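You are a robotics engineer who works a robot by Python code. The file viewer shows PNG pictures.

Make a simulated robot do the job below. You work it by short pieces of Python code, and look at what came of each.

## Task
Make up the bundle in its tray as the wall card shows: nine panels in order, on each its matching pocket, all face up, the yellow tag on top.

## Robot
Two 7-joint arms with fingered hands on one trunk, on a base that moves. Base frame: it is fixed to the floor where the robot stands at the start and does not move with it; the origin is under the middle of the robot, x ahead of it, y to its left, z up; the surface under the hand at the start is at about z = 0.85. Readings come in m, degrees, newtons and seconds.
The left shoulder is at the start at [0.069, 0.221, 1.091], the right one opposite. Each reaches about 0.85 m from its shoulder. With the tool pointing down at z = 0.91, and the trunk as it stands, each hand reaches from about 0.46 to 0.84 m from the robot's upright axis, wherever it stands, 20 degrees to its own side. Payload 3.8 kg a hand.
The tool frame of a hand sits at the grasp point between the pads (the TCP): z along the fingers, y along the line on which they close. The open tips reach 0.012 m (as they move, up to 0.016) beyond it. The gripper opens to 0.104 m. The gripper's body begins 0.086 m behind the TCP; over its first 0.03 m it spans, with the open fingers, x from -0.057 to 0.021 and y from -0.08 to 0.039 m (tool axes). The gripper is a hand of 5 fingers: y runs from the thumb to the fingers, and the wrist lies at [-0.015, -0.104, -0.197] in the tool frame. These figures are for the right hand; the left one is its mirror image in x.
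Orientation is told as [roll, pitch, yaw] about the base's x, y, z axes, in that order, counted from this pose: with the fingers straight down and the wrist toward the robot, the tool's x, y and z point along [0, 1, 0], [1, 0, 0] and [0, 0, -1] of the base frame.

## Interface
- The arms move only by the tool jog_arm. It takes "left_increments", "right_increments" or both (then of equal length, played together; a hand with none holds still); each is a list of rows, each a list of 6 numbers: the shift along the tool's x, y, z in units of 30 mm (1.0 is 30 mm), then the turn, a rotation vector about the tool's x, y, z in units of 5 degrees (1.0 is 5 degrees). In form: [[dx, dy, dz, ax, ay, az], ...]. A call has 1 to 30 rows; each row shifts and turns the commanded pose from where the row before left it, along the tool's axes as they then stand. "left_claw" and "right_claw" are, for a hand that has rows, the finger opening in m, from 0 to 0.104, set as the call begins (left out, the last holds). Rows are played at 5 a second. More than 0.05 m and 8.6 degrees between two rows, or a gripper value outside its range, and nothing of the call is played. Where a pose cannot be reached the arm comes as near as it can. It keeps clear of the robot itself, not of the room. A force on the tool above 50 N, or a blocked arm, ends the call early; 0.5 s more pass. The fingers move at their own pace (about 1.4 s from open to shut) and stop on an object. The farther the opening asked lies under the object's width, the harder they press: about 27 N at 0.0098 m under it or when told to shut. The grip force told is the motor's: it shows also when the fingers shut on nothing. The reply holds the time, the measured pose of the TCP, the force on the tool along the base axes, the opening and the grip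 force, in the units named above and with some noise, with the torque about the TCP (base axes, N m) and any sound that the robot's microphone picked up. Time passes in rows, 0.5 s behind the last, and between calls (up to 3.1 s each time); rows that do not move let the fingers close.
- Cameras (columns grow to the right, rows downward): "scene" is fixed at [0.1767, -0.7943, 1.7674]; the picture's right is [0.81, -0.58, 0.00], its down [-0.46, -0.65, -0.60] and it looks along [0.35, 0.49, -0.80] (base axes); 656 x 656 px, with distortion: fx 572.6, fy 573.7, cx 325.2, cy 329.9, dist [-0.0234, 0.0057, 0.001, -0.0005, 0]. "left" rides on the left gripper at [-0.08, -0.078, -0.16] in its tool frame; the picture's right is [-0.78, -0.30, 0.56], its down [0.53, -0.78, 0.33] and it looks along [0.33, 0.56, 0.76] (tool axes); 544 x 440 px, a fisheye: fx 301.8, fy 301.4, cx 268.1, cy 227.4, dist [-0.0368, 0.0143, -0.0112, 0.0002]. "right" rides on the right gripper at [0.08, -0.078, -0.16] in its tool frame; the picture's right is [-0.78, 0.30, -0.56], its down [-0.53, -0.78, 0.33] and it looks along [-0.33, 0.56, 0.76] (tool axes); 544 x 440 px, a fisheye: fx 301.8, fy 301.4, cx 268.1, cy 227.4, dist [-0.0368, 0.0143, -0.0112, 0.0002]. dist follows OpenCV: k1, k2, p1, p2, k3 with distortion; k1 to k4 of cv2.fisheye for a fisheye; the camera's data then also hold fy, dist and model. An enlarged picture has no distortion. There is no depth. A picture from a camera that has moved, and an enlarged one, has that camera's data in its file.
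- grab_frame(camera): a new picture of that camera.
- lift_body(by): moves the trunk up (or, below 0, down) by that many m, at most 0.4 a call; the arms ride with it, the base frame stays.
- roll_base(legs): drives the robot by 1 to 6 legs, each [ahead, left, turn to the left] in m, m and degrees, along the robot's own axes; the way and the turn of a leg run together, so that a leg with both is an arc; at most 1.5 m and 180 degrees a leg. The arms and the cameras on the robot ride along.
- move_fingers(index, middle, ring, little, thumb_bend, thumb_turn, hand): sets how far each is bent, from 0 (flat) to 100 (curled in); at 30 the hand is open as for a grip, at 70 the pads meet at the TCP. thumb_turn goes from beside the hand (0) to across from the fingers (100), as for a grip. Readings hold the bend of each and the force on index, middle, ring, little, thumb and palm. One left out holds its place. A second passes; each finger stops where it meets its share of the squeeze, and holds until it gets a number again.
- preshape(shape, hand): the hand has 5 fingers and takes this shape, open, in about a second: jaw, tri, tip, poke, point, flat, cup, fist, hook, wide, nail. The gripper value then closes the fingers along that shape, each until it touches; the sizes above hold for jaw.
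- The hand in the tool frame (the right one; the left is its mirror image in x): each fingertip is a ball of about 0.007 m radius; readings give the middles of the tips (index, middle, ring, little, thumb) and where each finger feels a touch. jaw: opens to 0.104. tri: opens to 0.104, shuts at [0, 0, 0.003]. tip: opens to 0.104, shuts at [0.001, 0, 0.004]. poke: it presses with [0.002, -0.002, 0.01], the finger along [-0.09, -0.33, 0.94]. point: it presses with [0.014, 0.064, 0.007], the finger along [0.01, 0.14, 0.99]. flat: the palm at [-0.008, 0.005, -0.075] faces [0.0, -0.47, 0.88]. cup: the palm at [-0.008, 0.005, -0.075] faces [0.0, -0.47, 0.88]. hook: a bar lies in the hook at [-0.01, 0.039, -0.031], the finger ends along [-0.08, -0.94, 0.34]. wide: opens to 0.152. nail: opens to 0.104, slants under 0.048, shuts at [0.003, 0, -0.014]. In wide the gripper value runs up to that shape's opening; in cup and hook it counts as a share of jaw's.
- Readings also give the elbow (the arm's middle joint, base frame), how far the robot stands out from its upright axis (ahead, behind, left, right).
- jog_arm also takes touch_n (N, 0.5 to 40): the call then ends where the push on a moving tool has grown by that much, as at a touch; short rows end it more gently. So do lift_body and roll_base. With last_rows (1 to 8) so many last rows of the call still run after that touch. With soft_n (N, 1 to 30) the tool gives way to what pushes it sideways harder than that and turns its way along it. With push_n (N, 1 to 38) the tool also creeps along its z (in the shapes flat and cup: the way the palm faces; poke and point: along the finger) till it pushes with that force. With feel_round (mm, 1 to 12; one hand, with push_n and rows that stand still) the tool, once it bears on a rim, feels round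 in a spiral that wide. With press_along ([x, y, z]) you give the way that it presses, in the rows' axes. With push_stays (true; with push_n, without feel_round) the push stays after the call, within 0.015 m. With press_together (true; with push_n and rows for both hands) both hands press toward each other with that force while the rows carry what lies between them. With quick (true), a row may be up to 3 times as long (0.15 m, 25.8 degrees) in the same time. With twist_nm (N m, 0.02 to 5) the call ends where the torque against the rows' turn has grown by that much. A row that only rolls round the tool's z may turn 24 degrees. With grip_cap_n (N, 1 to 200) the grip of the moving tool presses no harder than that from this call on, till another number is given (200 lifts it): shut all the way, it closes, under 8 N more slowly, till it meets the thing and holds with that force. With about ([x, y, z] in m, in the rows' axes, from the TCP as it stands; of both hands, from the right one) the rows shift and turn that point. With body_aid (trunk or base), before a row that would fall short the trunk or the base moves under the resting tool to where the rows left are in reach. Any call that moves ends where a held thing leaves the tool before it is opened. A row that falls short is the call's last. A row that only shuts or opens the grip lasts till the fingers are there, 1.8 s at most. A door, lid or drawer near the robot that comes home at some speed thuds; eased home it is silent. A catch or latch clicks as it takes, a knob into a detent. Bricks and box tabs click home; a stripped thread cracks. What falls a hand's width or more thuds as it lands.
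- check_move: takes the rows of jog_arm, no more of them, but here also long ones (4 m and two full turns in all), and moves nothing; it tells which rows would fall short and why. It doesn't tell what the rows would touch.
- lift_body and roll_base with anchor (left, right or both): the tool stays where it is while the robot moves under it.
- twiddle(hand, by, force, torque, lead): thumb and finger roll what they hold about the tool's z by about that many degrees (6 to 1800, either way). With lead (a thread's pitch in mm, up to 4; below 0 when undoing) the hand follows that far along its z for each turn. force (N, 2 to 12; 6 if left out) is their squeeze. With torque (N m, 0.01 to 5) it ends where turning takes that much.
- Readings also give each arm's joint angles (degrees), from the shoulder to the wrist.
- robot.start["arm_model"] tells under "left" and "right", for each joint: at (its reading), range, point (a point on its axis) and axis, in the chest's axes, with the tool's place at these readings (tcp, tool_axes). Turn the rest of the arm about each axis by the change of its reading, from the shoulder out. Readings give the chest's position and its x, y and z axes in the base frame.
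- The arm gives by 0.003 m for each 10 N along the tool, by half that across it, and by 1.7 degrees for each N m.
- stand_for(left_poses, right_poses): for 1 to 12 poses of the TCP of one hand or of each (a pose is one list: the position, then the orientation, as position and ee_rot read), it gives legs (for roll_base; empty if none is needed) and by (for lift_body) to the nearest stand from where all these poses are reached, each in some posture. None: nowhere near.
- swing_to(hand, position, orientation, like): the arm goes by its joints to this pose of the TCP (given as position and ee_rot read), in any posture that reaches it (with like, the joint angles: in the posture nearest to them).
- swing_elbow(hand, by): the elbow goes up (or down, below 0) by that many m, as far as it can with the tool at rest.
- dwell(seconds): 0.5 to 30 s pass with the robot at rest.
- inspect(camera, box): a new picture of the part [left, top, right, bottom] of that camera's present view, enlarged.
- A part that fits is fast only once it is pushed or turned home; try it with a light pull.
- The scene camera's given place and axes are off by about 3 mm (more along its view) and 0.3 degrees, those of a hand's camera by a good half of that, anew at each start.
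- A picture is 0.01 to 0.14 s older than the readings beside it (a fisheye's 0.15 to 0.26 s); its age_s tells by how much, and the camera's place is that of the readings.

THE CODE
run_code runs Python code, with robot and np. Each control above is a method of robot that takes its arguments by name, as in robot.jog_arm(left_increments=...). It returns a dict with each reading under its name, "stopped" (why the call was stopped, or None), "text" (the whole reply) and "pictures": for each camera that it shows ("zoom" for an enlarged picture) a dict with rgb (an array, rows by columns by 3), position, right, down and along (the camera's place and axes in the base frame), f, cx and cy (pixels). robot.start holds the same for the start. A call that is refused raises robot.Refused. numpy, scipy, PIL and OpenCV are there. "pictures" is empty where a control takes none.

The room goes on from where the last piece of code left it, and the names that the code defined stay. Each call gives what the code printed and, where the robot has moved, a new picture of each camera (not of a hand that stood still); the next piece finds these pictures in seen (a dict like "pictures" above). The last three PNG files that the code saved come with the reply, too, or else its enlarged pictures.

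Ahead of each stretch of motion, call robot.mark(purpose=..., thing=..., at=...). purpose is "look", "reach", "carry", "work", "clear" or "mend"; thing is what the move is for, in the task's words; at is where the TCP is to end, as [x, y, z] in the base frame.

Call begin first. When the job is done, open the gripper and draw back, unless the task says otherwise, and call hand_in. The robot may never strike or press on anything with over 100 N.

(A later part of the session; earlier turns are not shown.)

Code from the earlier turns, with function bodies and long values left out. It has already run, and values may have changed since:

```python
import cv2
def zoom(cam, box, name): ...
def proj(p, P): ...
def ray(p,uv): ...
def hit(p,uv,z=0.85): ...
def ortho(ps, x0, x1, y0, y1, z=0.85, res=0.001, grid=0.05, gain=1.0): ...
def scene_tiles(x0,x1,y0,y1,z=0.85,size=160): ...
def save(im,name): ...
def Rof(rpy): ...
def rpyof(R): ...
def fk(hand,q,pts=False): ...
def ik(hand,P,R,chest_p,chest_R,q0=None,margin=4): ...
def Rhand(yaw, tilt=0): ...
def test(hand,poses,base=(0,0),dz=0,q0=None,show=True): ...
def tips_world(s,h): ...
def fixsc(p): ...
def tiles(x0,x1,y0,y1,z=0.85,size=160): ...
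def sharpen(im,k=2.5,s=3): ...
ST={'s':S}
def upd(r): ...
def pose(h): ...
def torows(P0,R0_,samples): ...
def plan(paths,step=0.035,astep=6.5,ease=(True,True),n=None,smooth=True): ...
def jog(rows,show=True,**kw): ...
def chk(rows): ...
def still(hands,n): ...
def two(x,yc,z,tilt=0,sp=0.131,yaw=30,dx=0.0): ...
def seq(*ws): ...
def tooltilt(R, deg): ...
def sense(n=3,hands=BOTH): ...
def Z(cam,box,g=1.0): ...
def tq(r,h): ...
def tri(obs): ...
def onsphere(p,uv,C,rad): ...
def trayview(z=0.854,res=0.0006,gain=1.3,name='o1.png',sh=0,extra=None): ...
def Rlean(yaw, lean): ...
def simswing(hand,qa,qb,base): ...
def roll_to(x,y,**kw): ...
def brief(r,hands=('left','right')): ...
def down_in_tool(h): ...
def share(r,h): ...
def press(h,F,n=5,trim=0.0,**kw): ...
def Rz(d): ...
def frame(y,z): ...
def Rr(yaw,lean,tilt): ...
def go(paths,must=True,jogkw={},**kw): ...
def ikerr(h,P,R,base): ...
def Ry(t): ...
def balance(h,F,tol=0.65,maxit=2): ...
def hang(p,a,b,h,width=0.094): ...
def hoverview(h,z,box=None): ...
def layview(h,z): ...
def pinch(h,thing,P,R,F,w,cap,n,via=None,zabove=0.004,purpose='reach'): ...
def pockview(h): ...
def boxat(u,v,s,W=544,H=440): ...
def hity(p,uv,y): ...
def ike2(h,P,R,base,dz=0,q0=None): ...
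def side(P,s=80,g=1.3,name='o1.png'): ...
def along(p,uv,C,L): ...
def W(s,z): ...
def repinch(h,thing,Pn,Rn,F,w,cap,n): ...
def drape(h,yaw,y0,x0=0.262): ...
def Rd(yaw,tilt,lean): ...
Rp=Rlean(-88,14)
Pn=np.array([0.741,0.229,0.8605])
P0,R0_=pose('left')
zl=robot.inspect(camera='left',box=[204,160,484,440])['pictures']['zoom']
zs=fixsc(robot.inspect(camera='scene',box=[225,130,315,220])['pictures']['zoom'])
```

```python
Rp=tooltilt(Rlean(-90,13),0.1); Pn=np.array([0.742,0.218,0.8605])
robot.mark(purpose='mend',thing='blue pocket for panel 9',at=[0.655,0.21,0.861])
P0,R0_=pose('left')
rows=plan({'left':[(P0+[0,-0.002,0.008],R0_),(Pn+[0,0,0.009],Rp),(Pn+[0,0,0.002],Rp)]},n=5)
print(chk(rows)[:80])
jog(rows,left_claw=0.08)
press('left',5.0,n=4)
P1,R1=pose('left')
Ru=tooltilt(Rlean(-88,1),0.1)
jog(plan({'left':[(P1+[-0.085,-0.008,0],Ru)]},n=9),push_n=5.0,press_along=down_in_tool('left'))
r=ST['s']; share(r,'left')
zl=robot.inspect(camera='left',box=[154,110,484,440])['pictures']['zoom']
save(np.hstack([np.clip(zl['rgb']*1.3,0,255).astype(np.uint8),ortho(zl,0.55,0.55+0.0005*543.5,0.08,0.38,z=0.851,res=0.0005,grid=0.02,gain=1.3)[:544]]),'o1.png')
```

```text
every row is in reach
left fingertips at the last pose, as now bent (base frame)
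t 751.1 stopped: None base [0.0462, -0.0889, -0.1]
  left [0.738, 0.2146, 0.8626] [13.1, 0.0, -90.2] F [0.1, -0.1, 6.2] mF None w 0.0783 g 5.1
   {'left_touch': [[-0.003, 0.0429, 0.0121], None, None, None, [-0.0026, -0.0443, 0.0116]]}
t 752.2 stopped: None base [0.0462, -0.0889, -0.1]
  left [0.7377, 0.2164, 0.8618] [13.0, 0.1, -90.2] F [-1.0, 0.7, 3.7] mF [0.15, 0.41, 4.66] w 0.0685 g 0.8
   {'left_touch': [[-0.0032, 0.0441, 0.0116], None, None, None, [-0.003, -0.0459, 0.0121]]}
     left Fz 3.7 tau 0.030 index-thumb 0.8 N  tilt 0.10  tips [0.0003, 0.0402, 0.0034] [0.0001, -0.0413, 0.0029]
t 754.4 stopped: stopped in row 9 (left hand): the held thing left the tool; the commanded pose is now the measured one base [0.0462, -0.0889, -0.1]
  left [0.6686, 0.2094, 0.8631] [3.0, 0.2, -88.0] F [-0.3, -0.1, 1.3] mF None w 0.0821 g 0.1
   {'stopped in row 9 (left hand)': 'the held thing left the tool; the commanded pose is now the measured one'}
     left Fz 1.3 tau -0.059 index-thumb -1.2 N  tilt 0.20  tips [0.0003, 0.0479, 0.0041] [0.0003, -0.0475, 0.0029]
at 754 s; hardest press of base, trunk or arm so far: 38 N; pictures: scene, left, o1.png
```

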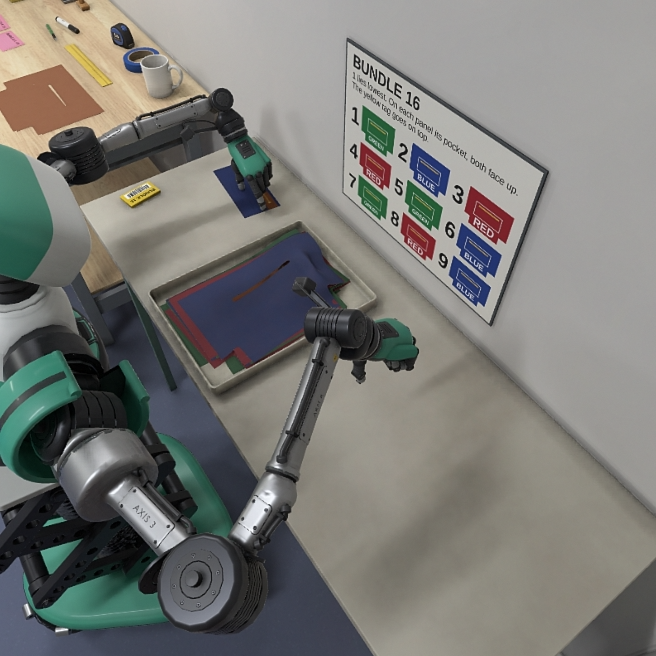

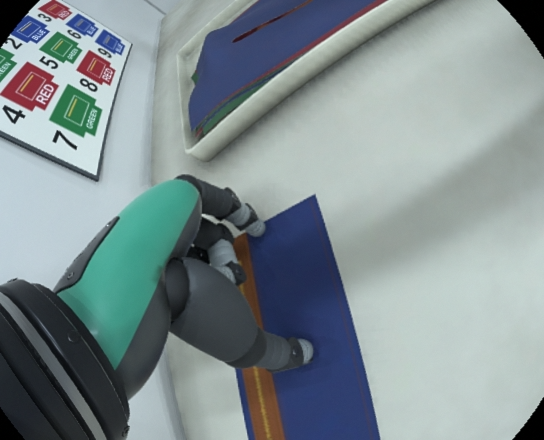

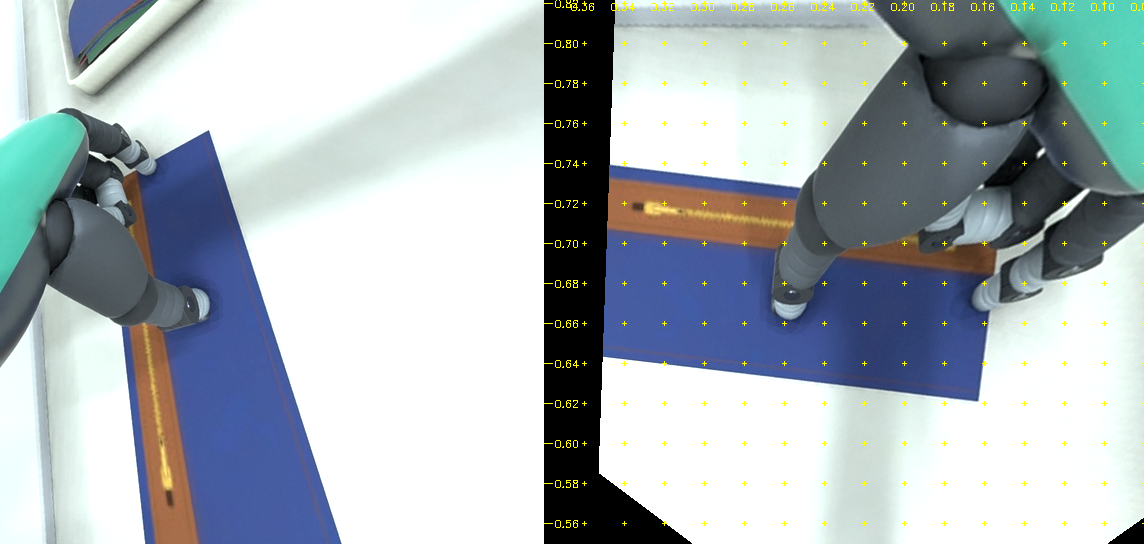

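```python
Rp=tooltilt(Rlean(-95,0.01),0.0); Pn=np.array([0.675,0.216,0.8605])
robot.mark(purpose='mend',thing='blue pocket for panel 9',at=[float(v) for v in Pn])
P0,R0_=pose('left')
rows=plan({'left':[(P0+[0.001,0.001,0.008],R0_),(Pn+[0,0,0.011],Rp),(Pn+[0,0,0.0035],Rp)]},n=6)
print(chk(rows)[:80])
jog(rows,left_claw=0.066)
press('left',5.0,n=6)
zl=robot.inspect(camera='left',box=[154,110,484,440])['pictures']['zoom']
save(np.hstack([np.clip(zl['rgb']*1.3,0,255).astype(np.uint8),ortho(zl,0.55,0.55+0.0005*543.5,0.08,0.38,z=0.851,res=0.0005,grid=0.02,gain=1.3)[:544]]),'o1.png')
```

```text
every row is in reach
left fingertips at the last pose, as now bent (base frame)
t 756.0 stopped: None base [0.0462, -0.0889, -0.1]
  left [0.6732, 0.2161, 0.8637] [0.1, -0.4, -95.2] F [-0.6, 0.4, 0.2] mF None w 0.0801 g 0.0
t 757.6 stopped: None base [0.0462, -0.0889, -0.1]
  left [0.6737, 0.2159, 0.8614] [0.2, -0.4, -95.2] F [-0.2, 0.5, 4.5] mF [-0.1, -0.17, 3.03] w 0.0766 g 0.1
     left Fz 4.5 tau -0.030 index-thumb -0.5 N  tilt -0.40  tips [0.0003, 0.0463, 0.0042] [-0.0005, -0.0483, 0.0025]
at 758 s; hardest press of base, trunk or arm so far: 38 N; pictures: scene, left, o1.png
```

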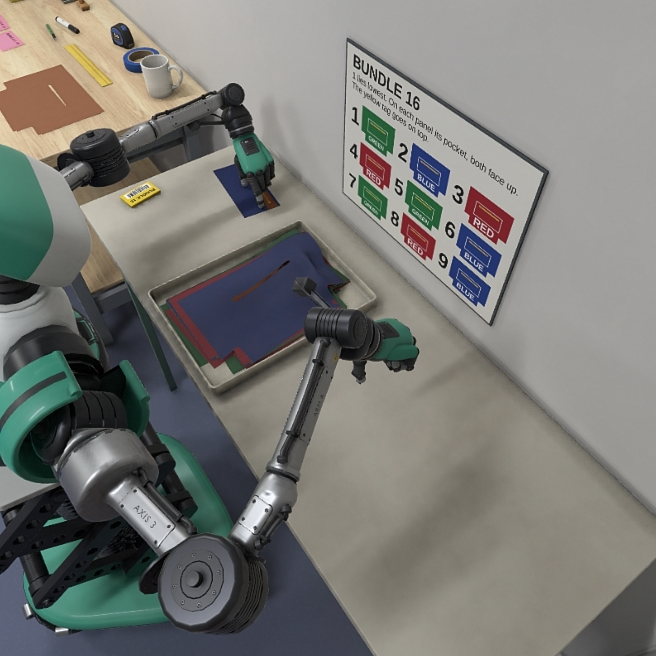

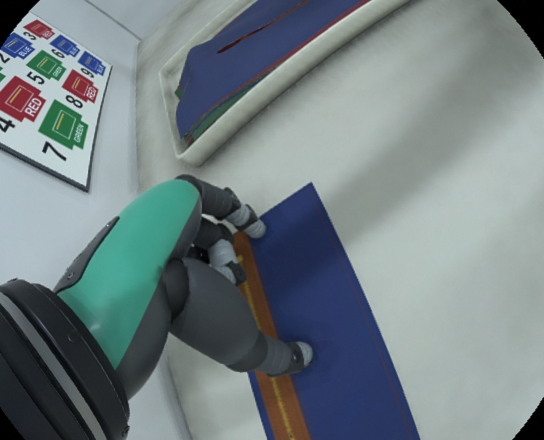

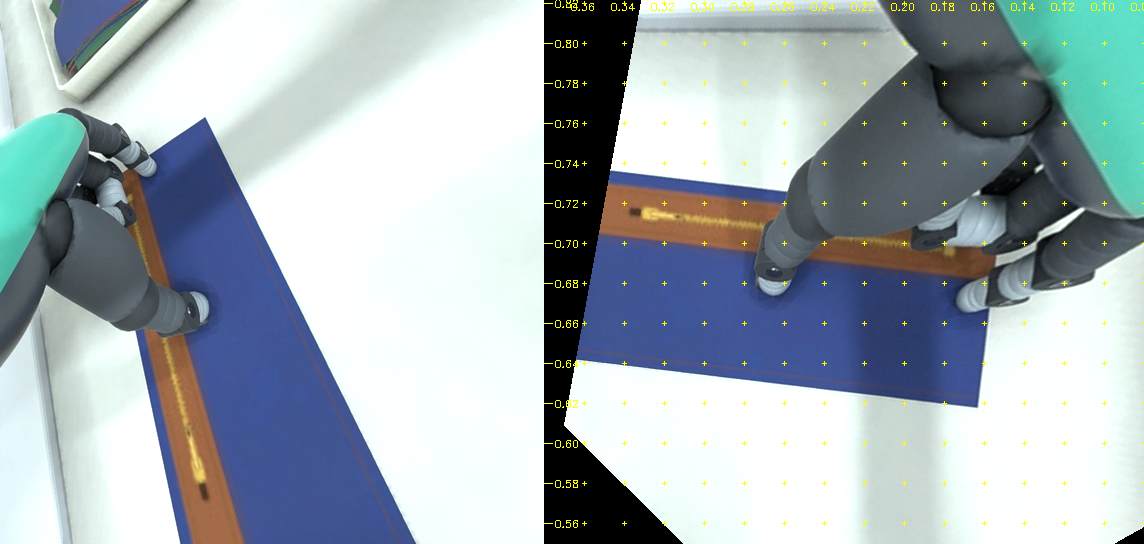

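```python
robot.mark(purpose='work',thing='blue pocket for panel 9',at=[0.674,0.216,0.862])
press('left',5.0,n=12,left_claw=0.0,grip_cap_n=8)
zl=robot.inspect(camera='left',box=[204,160,484,440])['pictures']['zoom']
zs=fixsc(robot.inspect(camera='scene',box=[200,140,290,230])['pictures']['zoom'])
save(np.hstack([np.clip(zl['rgb']*1.3,0,255).astype(np.uint8),cv2.resize(np.clip(zs['rgb']*1.5,0,255).astype(np.uint8),(544,544))]),'o1.png')
```

```text
t 765.3 stopped: None base [0.0462, -0.0889, -0.1]
  left [0.6743, 0.2158, 0.8614] [0.1, -0.1, -95.1] F [-0.8, -0.9, 5.4] mF [-0.43, -0.21, 5.16] w 0.0782 g 0.1
     left Fz 5.4 tau -0.162 index-thumb -3.3 N  tilt -0.10  tips [-0.0003, 0.0472, 0.0033] [0.0003, -0.0488, 0.0024]
at 765 s; hardest press of base, trunk or arm so far: 38 N; pictures: scene, o1.png
```

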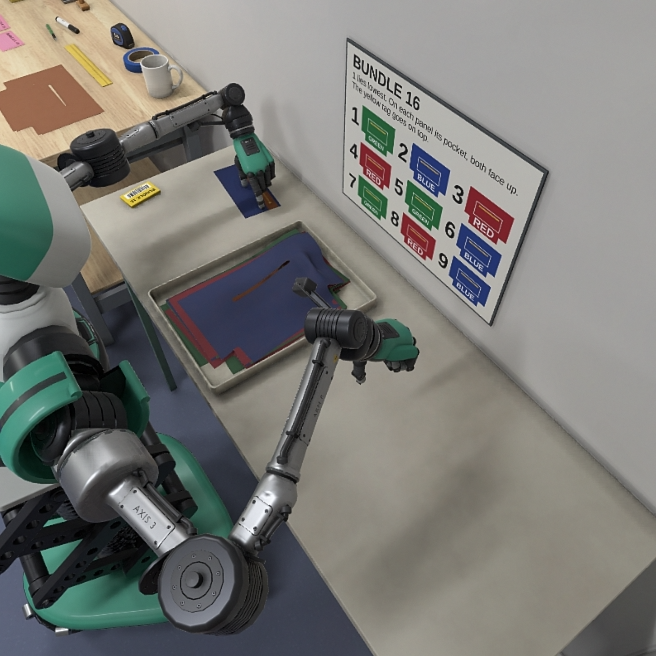

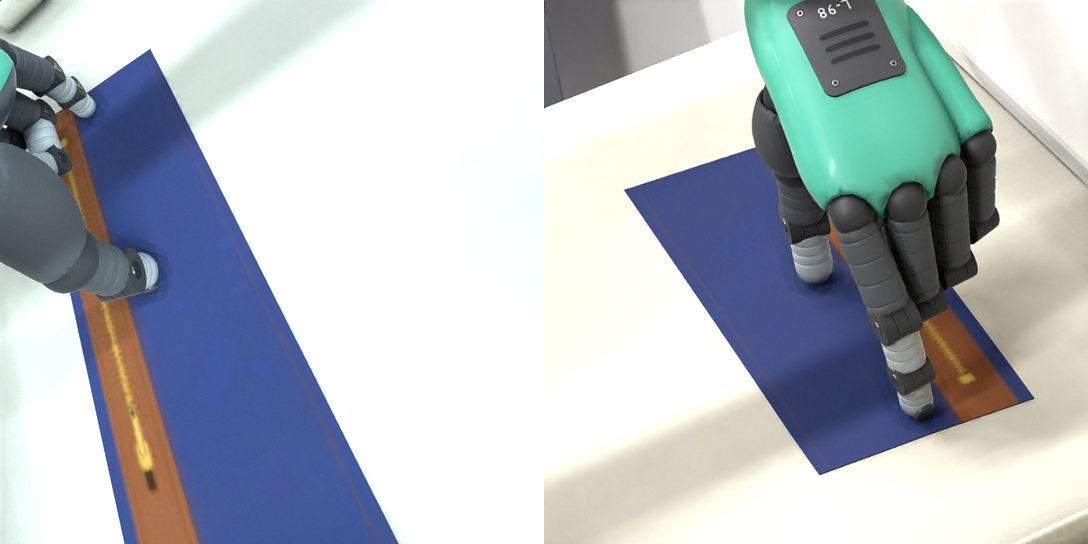

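```python
print(ST['s']['text'])
```

```text
t: 765.3
left_position: [0.6743, 0.2158, 0.8614]
left_ee_rot: [0.1, -0.1, -95.1]
left_contact_force: [-0.8, -0.9, 5.4]
left_mean force: [-0.43, -0.21, 5.16]
left_wrist_torque: [0.16, -0.03, 0.01]
left_gripper_width: 0.0782
left_grasp_force: 0.1
left_shape: tip
left_bend: [39.0, 93.0, 95.0, 96.0, 40.0, 99.0]
left_finger forces: [0.1, 0.0, 0.1, 0.0, 0.1, 0.0]
left_fingertips: [[-0.0003, 0.0472, 0.0033], [0.0089, -0.0039, -0.0474], [0.0251, -0.0071, -0.0549], [0.0356, -0.0089, -0.0615], [0.0003, -0.0488, 0.0024]]
left_joint angles: [93.7, 35.0, -72.2, 33.5, 112.2, -95.6, -95.6]
left_elbow: [0.3709, 0.2739, 1.0589]
right_position: [0.5497, -0.4182, 0.9896]
right_ee_rot: [0.0, 0.3, 0.1]
right_contact_force: [-0.6, 0.1, -0.6]
right_mean force: [0.13, 0.05, 0.0]
right_wrist_torque: [0.01, -0.01, -0.01]
right_gripper_width: 0.0601
right_grasp_force: 0.0
right_shape: tip
right_bend: [47.0, 93.0, 95.0, 96.0, 47.0, 100.0]
right_finger forces: [0.1, 0.0, 0.0, 0.0, 0.0, 0.0]
right_fingertips: [[-0.0003, 0.0363, 0.0047], [-0.0079, -0.0034, -0.0471], [-0.0246, -0.0063, -0.0545], [-0.0364, -0.0085, -0.0617], [0.0, -0.0383, 0.0029]]
right_joint angles: [143.2, 83.5, -115.3, 119.2, 80.0, -71.5, 37.1]
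right_elbow: [0.172, -0.5996, 1.1199]
left joints allow a turn about the tool's z of: [0.0, -230.0]
trunk travel left (down, up): [-0.172, 0.285]
robot x, y, heading: [0.0462, -0.0889, -0.1]
stands out: [0.689, 0.373, 0.461, 0.577]
chest position: [0.0767, -0.0912, 1.0958]
chest axes: [[0.9777, -0.0013, -0.2102], [0.0014, 1.0, 0.0003], [0.2102, -0.0006, 0.9777]]
hardest press of base, trunk or arm so far: 38 N
stops so far: 1
at 765 s; hardest press of base, trunk or arm so far: 38 N; pictures: none, as the robot has not moved
```

```python
Rp=tooltilt(Rlean(-95,0.01),0.0); Pn=np.array([0.675,0.217,0.8605])
robot.mark(purpose='mend',thing='blue pocket for panel 9',at=[float(v) for v in Pn])
P0,R0_=pose('left')
jog(plan({'left':[(Pn+[0,0,0.011],Rp)]},n=2),left_claw=0.088)
jog(plan({'left':[(Pn+[0,0,0.010],Rp),(Pn+[0,0,0.0045],Rp)]},n=4),left_claw=0.068,grip_cap_n=7.5)
```

```text
t 766.3 stopped: None base [0.0462, -0.0889, -0.1]
  left [0.6735, 0.2176, 0.8709] [-0.4, 0.0, -95.1] F [-1.0, 0.0, 0.3] mF None w 0.0849 g 0.1
t 767.6 stopped: None base [0.0462, -0.0889, -0.1]
  left [0.6749, 0.2176, 0.862] [0.0, -0.3, -95.0] F [0.0, 0.1, -0.2] mF None w 0.0703 g 0.0
at 768 s; hardest press of base, trunk or arm so far: 38 N; pictures: scene, left
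```

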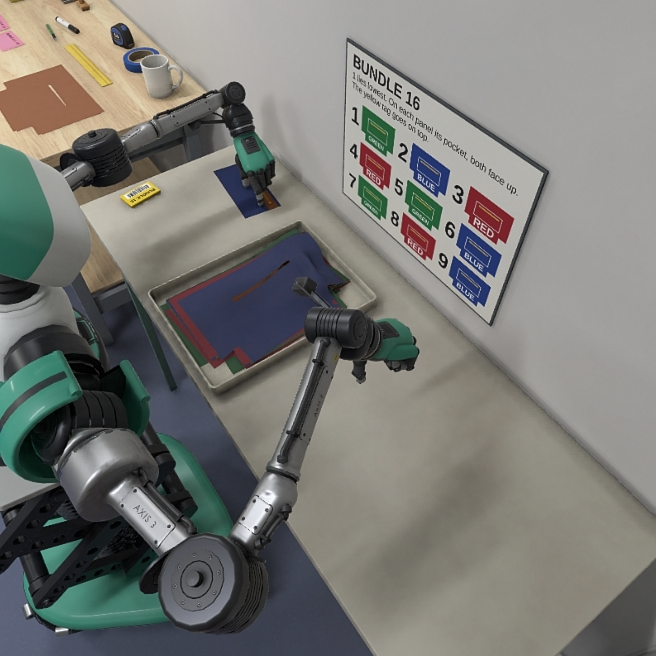

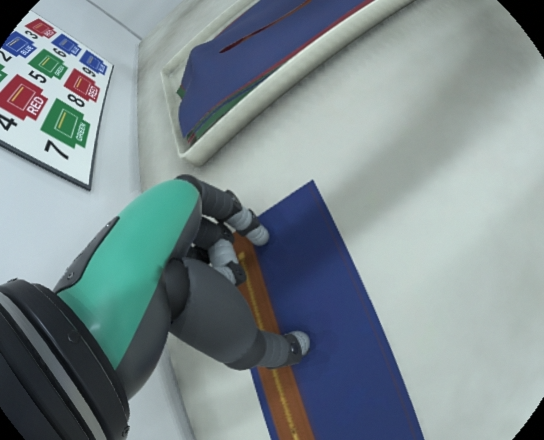

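```python
balance('left',5.0,tol=0.5,maxit=1)
robot.mark(purpose='work',thing='blue pocket for panel 9',at=[0.675,0.217,0.862])
press('left',5.0,n=12,left_claw=0.0,grip_cap_n=7.5)
zl=robot.inspect(camera='left',box=[204,160,484,440])['pictures']['zoom']
zs=fixsc(robot.inspect(camera='scene',box=[200,140,290,230])['pictures']['zoom'])
save(np.hstack([np.clip(zl['rgb']*1.3,0,255).astype(np.uint8),cv2.resize(np.clip(zs['rgb']*1.5,0,255).astype(np.uint8),(544,544))]),'o1.png')
```

```text
t 769.4 stopped: None base [0.0462, -0.0889, -0.1]
  left [0.6751, 0.2178, 0.8616] [0.0, -0.3, -95.0] F [-0.1, 1.1, 3.5] mF [-0.51, 0.07, 4.67] w 0.0502 g 1.5
     left Fz 3.5 tau 0.000 index-thumb 0.0 N  tilt -0.30  tips [-0.0003, 0.0323, 0.0037] [0.0002, -0.0327, 0.0028]
t 772.0 stopped: None base [0.0462, -0.0889, -0.1]
  left [0.6751, 0.2174, 0.8618] [0.1, -0.2, -95.1] F [0.8, 0.6, 5.3] mF [0.2, 0.07, 4.86] w 0.011 g 7.4
     left Fz 5.3 tau -0.011 index-thumb -1.8 N  tilt -0.20  tips [-0.0016, 0.008, 0.0018] [0.0004, -0.0071, 0.0015]
at 772 s; hardest press of base, trunk or arm so far: 38 N; pictures: scene, left, o1.png
```

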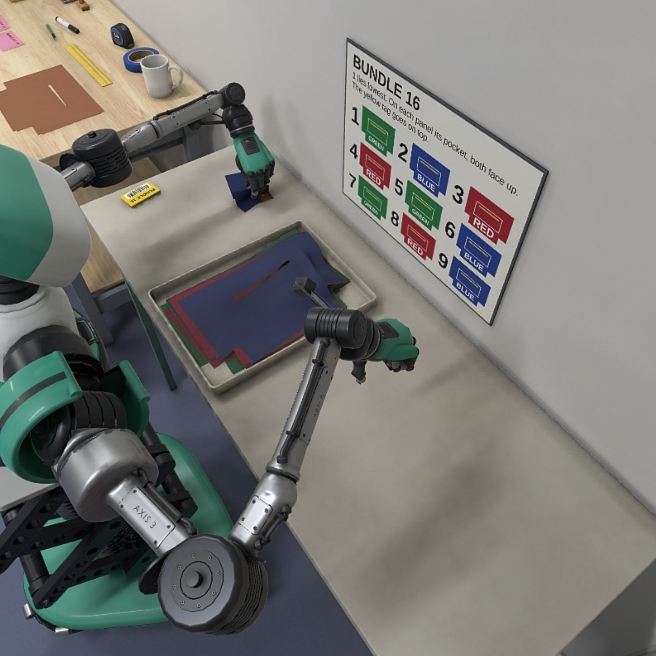

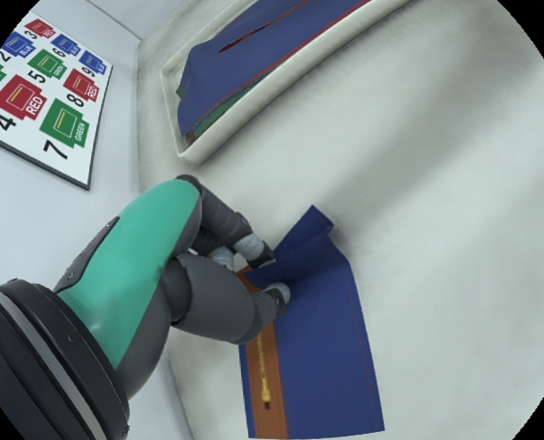

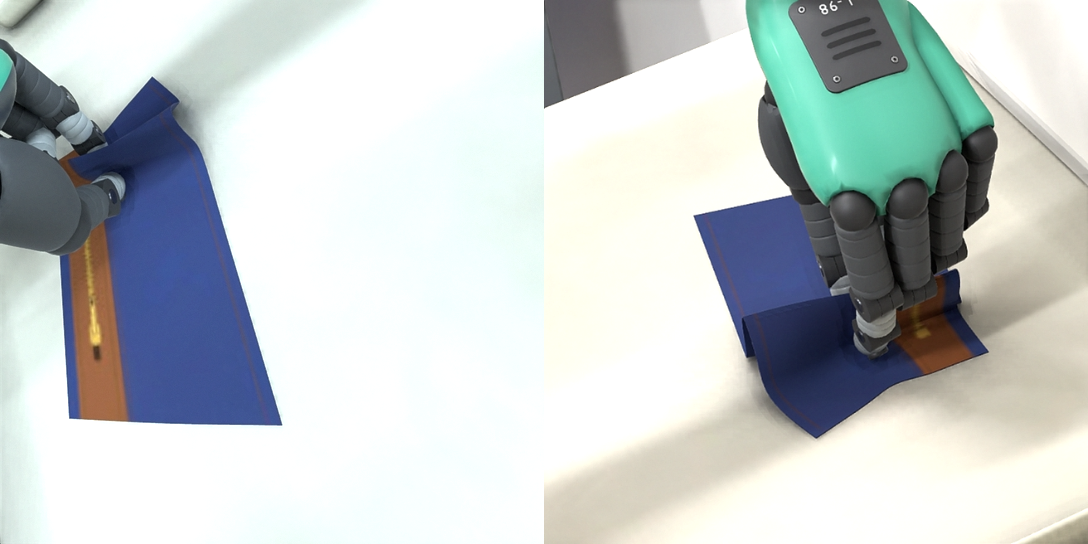

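```python
P0,R0_=pose('left')
path=[(P0+[0.001,0.012,0.05],R0_),(P0+[0.0,0.04,0.11],Rhand(-92)),((0.65,0.23,1.02),Rhand(-78)),((0.58,0.13,1.045),Rhand(-48)),((0.495,0.01,1.04),Rhand(-18,3)),((0.447,-0.07,1.022),Rhand(3,6))]
lay=[((0.435,-0.075,0.99),Rhand(3,6)),((0.47,-0.075,0.96),Rhand(3,8)),((0.545,-0.075,0.90),Rhand(3,10))]
print(chk(plan({'left':path+lay},step=0.04,astep=7.5))[:300])
robot.mark(purpose='carry',thing='blue pocket for panel 9',at=[0.447,-0.07,1.022])
go({'left':path},step=0.03,astep=6.5)
zr=hoverview('left',0.89)
```

```text
every row is in reach
left fingertips at the last pose, as now bent (base frame): [[0.555, -0.077, 0.895], [0.533, -0.067, 0.953], [0.53, -0.051, 0.96], [0.527, -0.039, 0.964], [0.54, -0.076, 0.893]]
t 777.0 stopped: None base [0.0462, -0.0889, -0.1]
  left [0.4487, -0.0715, 1.0188] [-0.1, -6.2, 3.3] F [-0.7, 1.1, -0.4] mF None w 0.0109 g 7.3
at 777 s; hardest press of base, trunk or arm so far: 38 N; pictures: scene, left, o1.png
```

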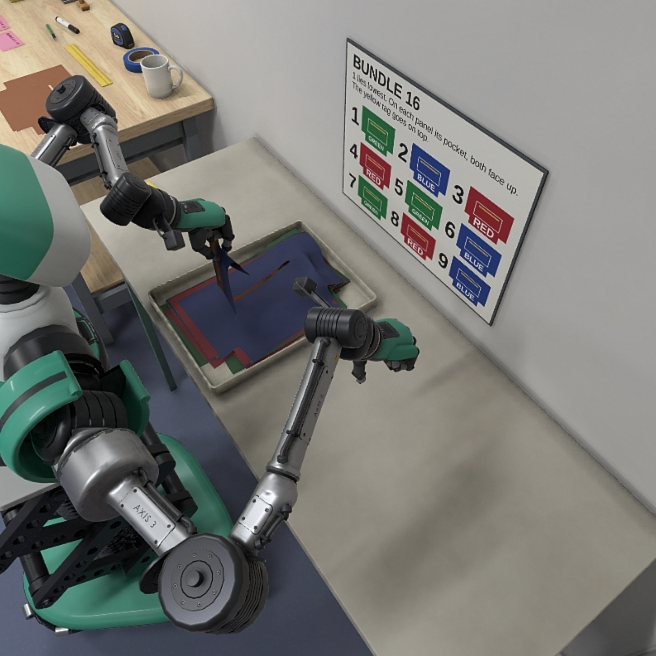

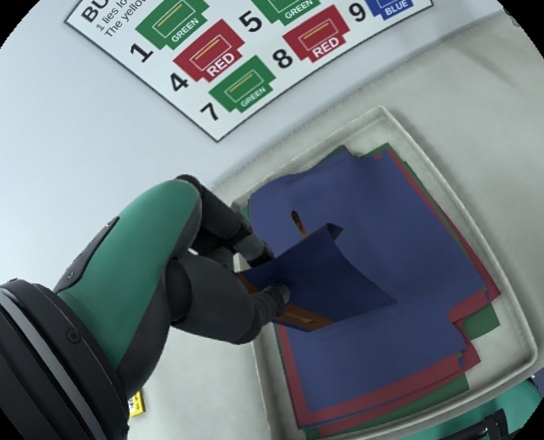

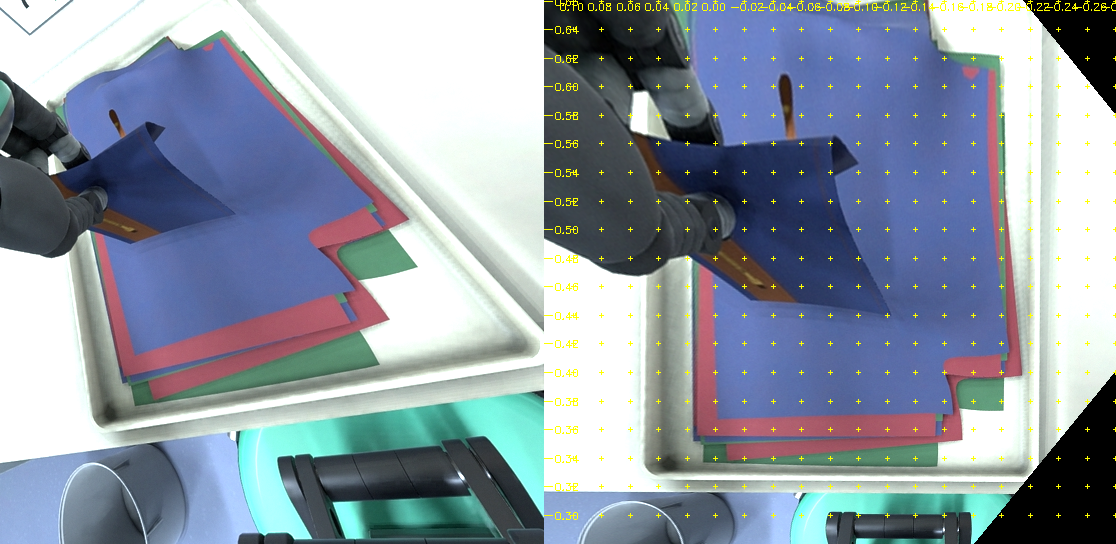

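```python
hang(zr,(132,243),(238,214),'left')
zs=fixsc(robot.inspect(camera='scene',box=[185,230,275,320])['pictures']['zoom'])
save(np.clip(zs['rgb']*1.9,0,255).astype(np.uint8),'o1.png')
```

```text
left [ 0.446 -0.033  0.903] right [ 0.435 -0.126  0.903] mid-rel [-0.008 -0.008 -0.116] len 0.117 turned -6.7
at 779 s; hardest press of base, trunk or arm so far: 38 N; pictures: o1.png
```

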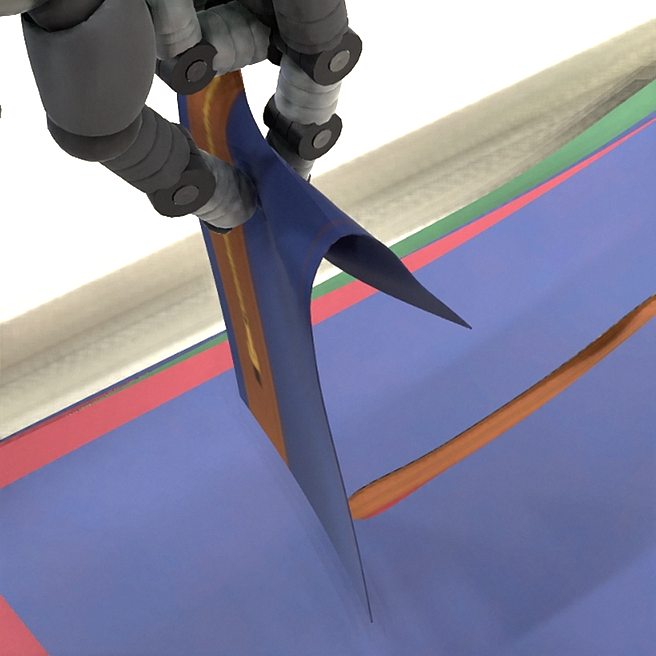

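```python
print(tri([(zr,(132,243)),(zs,(241,398))]),tri([(zr,(238,214)),(zs,(372,622))]))
lay=[((0.439,-0.075,1.0),Rhand(10,6)),((0.439,-0.075,0.988),Rhand(10,6)),((0.448,-0.075,0.976),Rhand(10,6)),((0.474,-0.075,0.958),Rhand(9,7)),((0.507,-0.075,0.936),Rhand(8,8)),((0.534,-0.076,0.912),Rhand(7,7)),((0.543,-0.076,0.899),Rhand(6,5))]
robot.mark(purpose='carry',thing='blue pocket for panel 9',at=[0.543,-0.076,0.899])
go({'left':lay},step=0.014)
layview('left',0.873)
zs=fixsc(robot.inspect(camera='scene',box=[200,230,320,350])['pictures']['zoom'])
save(np.clip(zs['rgb']*1.9,0,255).astype(np.uint8),'o2.png')
```

```text
(array([ 0.44609795, -0.03420414,  0.90688112]), np.float64(0.0012298765241822455)) (array([ 0.43468211, -0.12663974,  0.9093238 ]), np.float64(0.0013543728024812123))
t 782.2 stopped: None base [0.0462, -0.0889, -0.1]
  left [0.5424, -0.0753, 0.8987] [-0.6, -5.0, 6.2] F [-0.8, -1.3, 0.4] mF None w 0.0109 g 7.3
at 782 s; hardest press of base, trunk or arm so far: 38 N; pictures: scene, left, o1.png, o2.png
```

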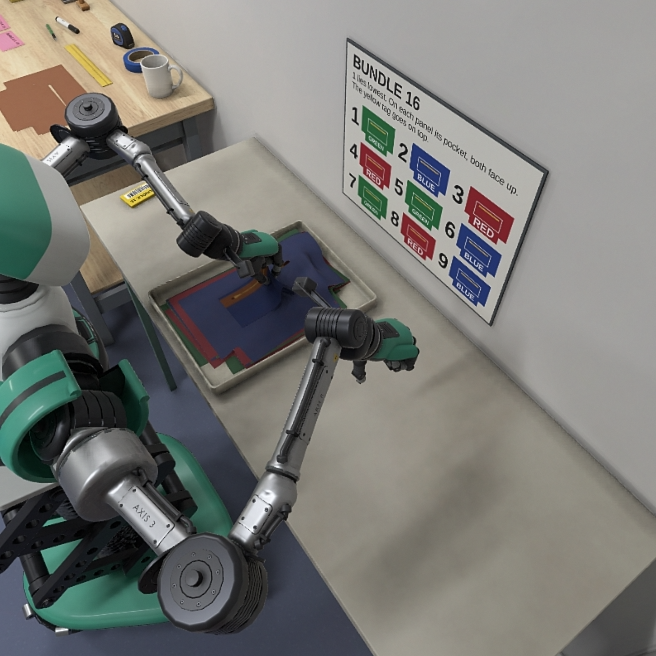

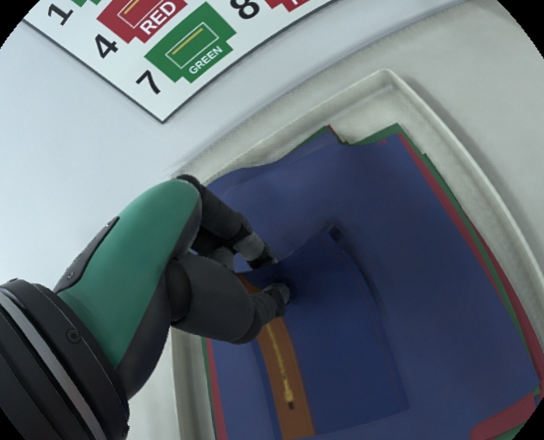

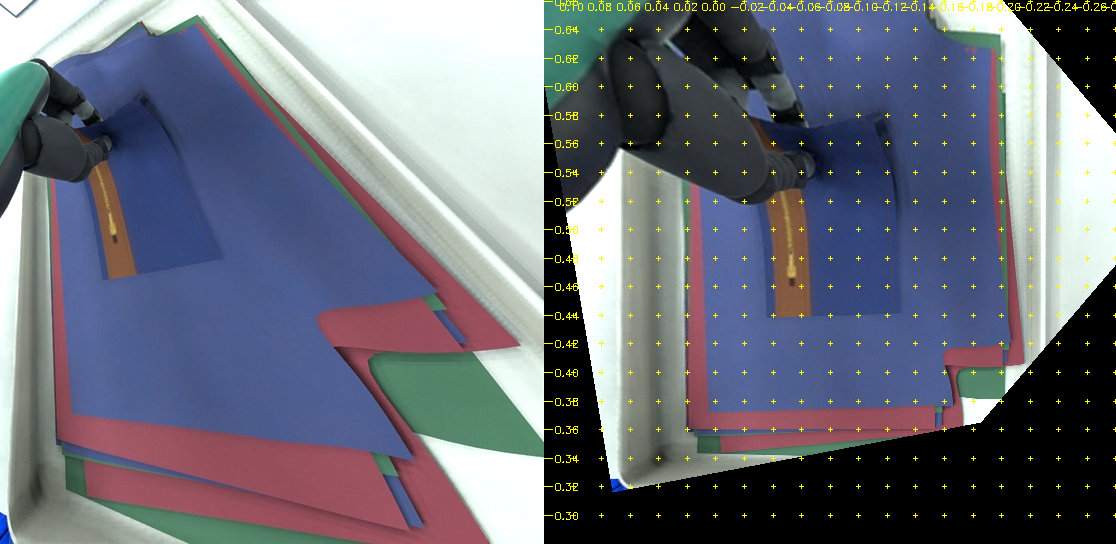

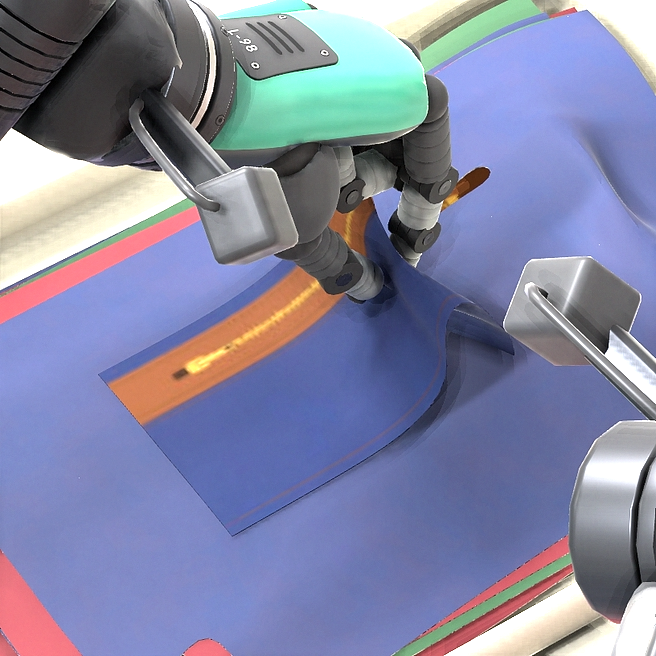

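```python
robot.mark(purpose='carry',thing='blue pocket for panel 9',at=[0.578,-0.074,0.885])
go({'left':[((0.545,-0.076,0.886),Rhand(4,5))]},step=0.007)
press('left',2.0,n=4)
P1,R1=pose('left')
rows=plan({'left':[(P1+[0.034,0.002,0.0],R1)]},n=5)
rows['left']+= [[0.]*6]
r=jog(rows,push_n=2.0,press_along=down_in_tool('left'),left_claw=0.072); share(r,'left')
layview('left',0.875)
zs=fixsc(robot.inspect(camera='scene',box=[200,230,320,350])['pictures']['zoom'])
save(np.clip(zs['rgb']*1.9,0,255).astype(np.uint8),'o2.png')
```

```text
t 783.4 stopped: None base [0.0462, -0.0889, -0.1]
  left [0.5447, -0.0772, 0.8867] [-0.4, -4.8, 3.9] F [0.2, -0.1, 0.0] mF None w 0.0109 g 7.6
t 784.5 stopped: None base [0.0462, -0.0889, -0.1]
  left [0.5454, -0.0778, 0.8825] [-0.4, -4.7, 3.9] F [-0.3, -0.6, -0.1] mF [-0.05, -0.05, 0.39] w 0.0109 g 7.8
     left Fz -0.1 tau -0.009 index-thumb -1.2 N  tilt -4.70  tips [-0.0019, 0.0074, 0.0023] [0.0004, -0.0071, 0.0015]
t 786.0 stopped: None base [0.0462, -0.0889, -0.1]
  left [0.5805, -0.0752, 0.8829] [-0.4, -4.8, 4.0] F [-0.9, 0.2, 1.1] mF None w 0.0738 g 0.0
     left Fz 1.1 tau -0.039 index-thumb -0.9 N  tilt -4.80  tips [0.0006, 0.0427, 0.0037] [-0.0002, -0.0437, 0.003]
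at 786 s; hardest press of base, trunk or arm so far: 38 N; pictures: scene, left, o1.png, o2.png
```

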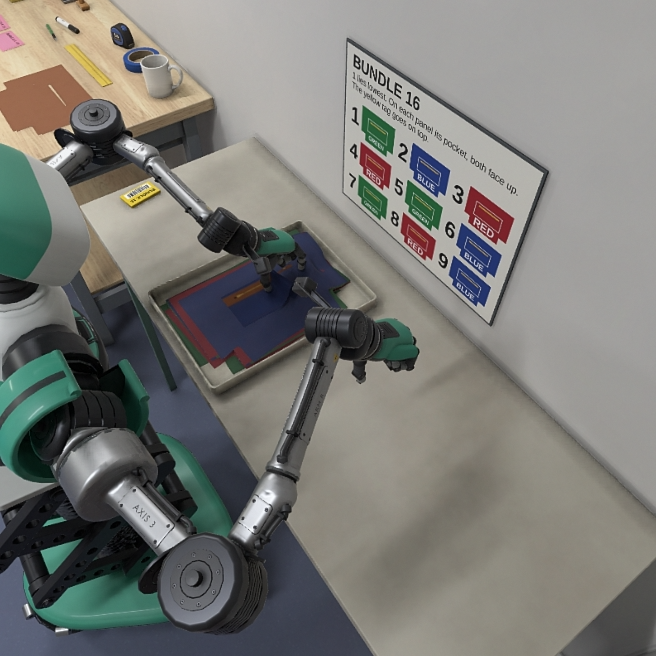

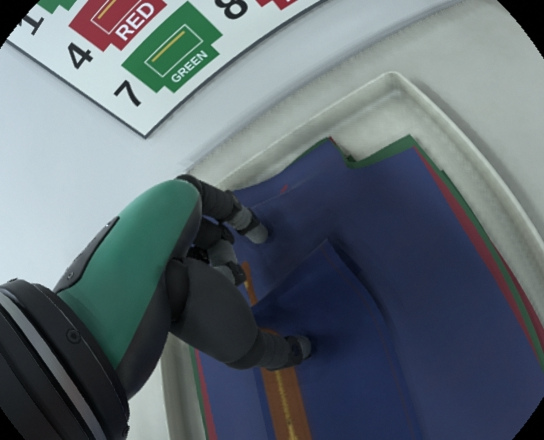

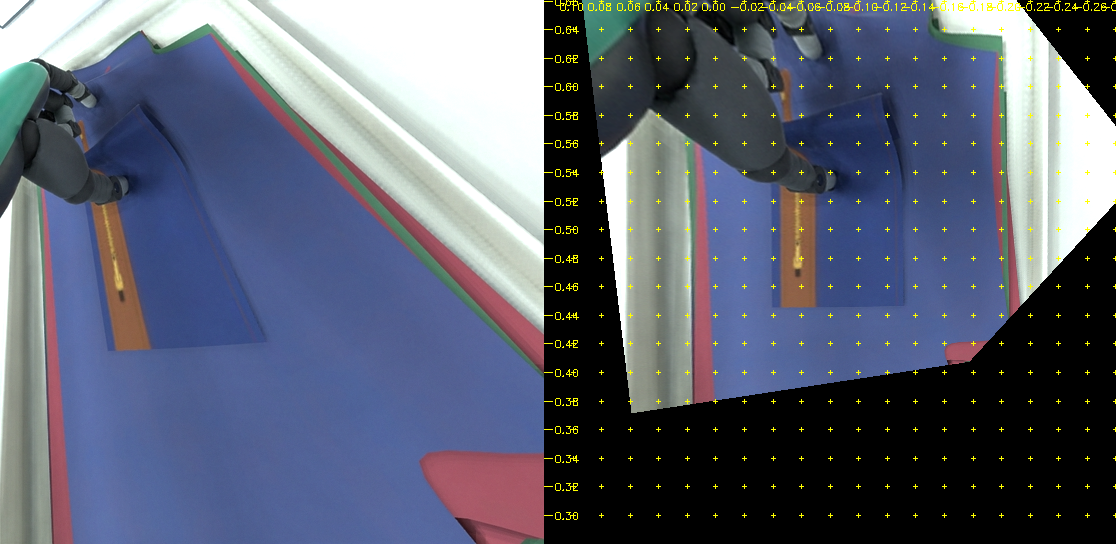

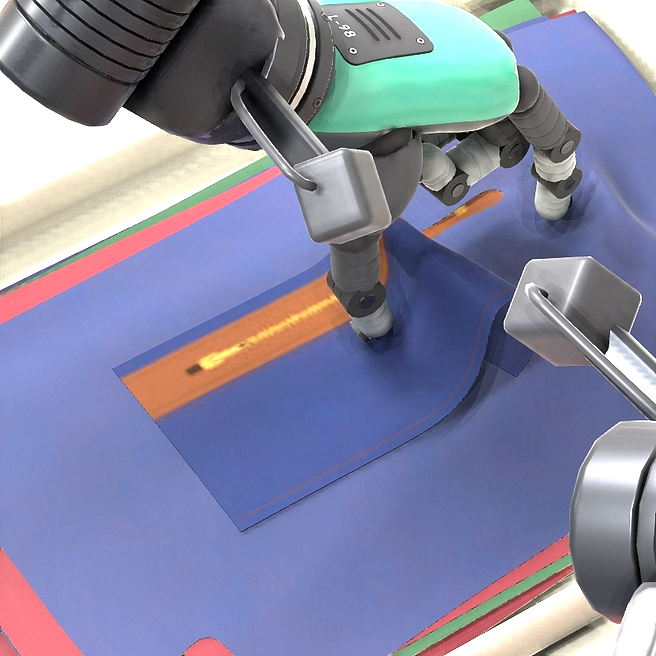

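```python
a=robot.grab_frame(camera='right')['pictures']['right']
print(proj(a,np.array([0.57,-0.13,0.885])))
save(np.clip(a['rgb']*1.8,0,255).astype(np.uint8),'o3.png')
zl=side(np.array([0.57,-0.11,0.885]),s=110,g=1.8,name='o1.png')
zs=fixsc(robot.inspect(camera='scene',box=[262,260,312,310])['pictures']['zoom'])
save(sharpen(np.clip(zs['rgb']*2.2,0,255).astype(np.uint8),1),'o2.png')
```

```text
[ -9.53692607 128.08412605]
at 786 s; hardest press of base, trunk or arm so far: 38 N; pictures: o3.png, o1.png, o2.png
```

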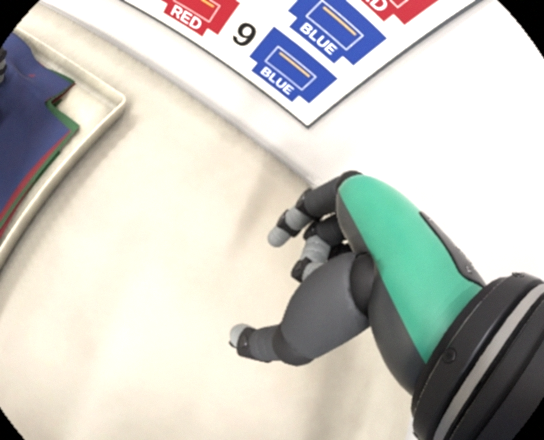

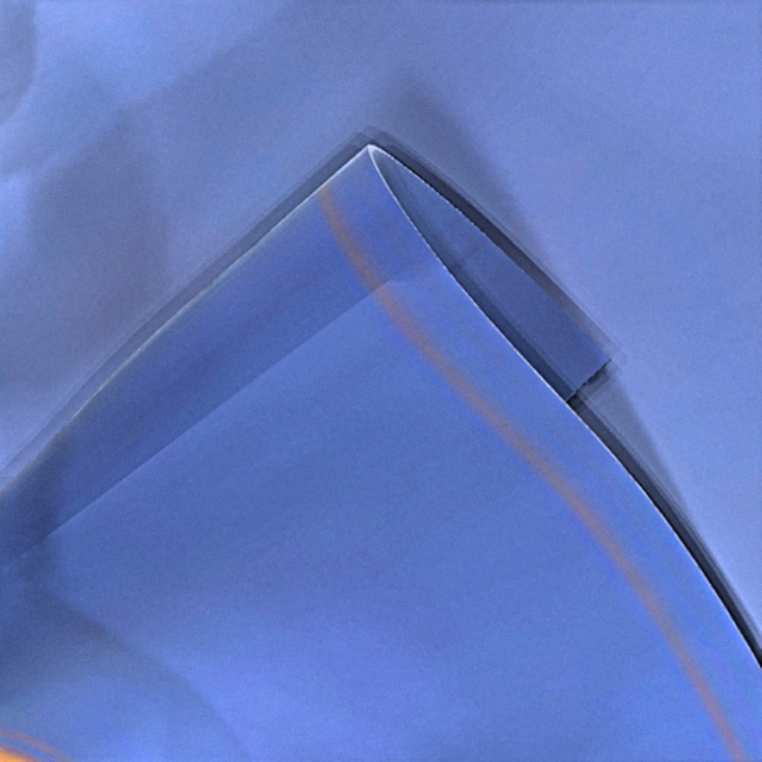

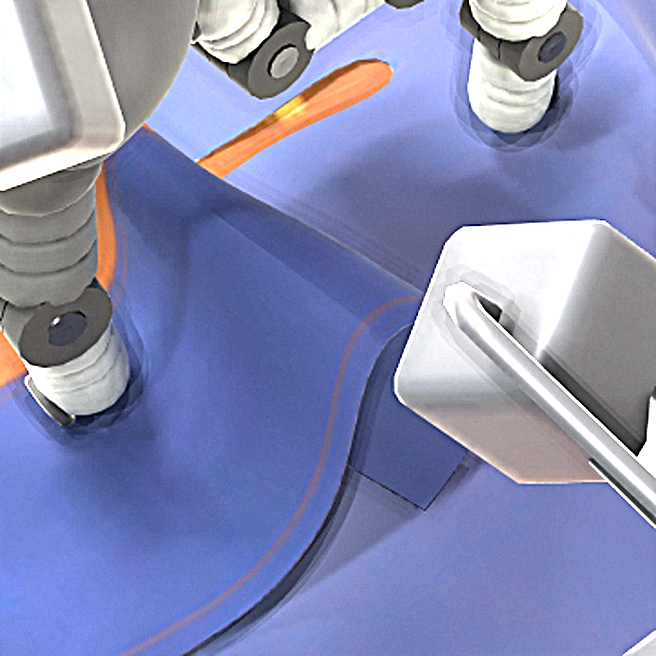

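```python
print(tri([(zl,(611/1.4,358/1.4)),(zs,(427,510))]))
print(tri([(zl,(390/1.4,190/1.4)),(zs,(385,335))]))
print(tri([(zl,(372/1.4,146/1.4)),(zs,(425,318))]))
P1,R1=pose('left'); T_=ST['s']['left_fingertips']; print([np.round(P1+R1@np.array(t),3) for t in T_])
```

```text
(array([ 0.56705739, -0.12837857,  0.87026969]), np.float64(0.0009749127651801346))
(array([ 0.56439166, -0.12747222,  0.91506842]), np.float64(0.0015750380928485272))
(array([ 0.57164791, -0.12623163,  0.9118786 ]), np.float64(0.0005590818092840116))
[array([ 0.623, -0.072,  0.883]), array([ 0.574, -0.067,  0.93 ]), array([ 0.567, -0.05 ,  0.938]), array([ 0.565, -0.04 ,  0.944]), array([ 0.537, -0.078,  0.876])]
at 786 s; hardest press of base, trunk or arm so far: 38 N; pictures: none, as the robot has not moved
```

```python
robot.mark(purpose='mend',thing='blue pocket for panel 9',at=[0.546,-0.077,0.885])
R2=Rhand(4,9)
P1,R1=pose('left')
rows=plan({'left':[(P1+[-0.003,0,0.002],R2),(P1+[-0.036,-0.001,0.0005],R2)]},n=8)
r=jog(rows,push_n=1.8,press_along=down_in_tool('left')); share(r,'left')
layview('left',0.873)
zs=fixsc(robot.inspect(camera='scene',box=[200,230,320,350])['pictures']['zoom'])
save(np.clip(zs['rgb']*1.9,0,255).astype(np.uint8),'o2.png')
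```

```text
t 788.0 stopped: None base [0.0462, -0.0889, -0.1]
  left [0.5447, -0.0756, 0.8827] [-0.4, -8.7, 3.9] F [1.4, 0.1, 4.0] mF None w 0.0723 g 0.1
     left Fz 4.0 tau -0.182 index-thumb -4.2 N  tilt -8.70  tips [0.0006, 0.0427, 0.0037] [-0.0002, -0.0437, 0.003]
at 788 s; hardest press of base, trunk or arm so far: 38 N; pictures: scene, left, o1.png, o2.png
```

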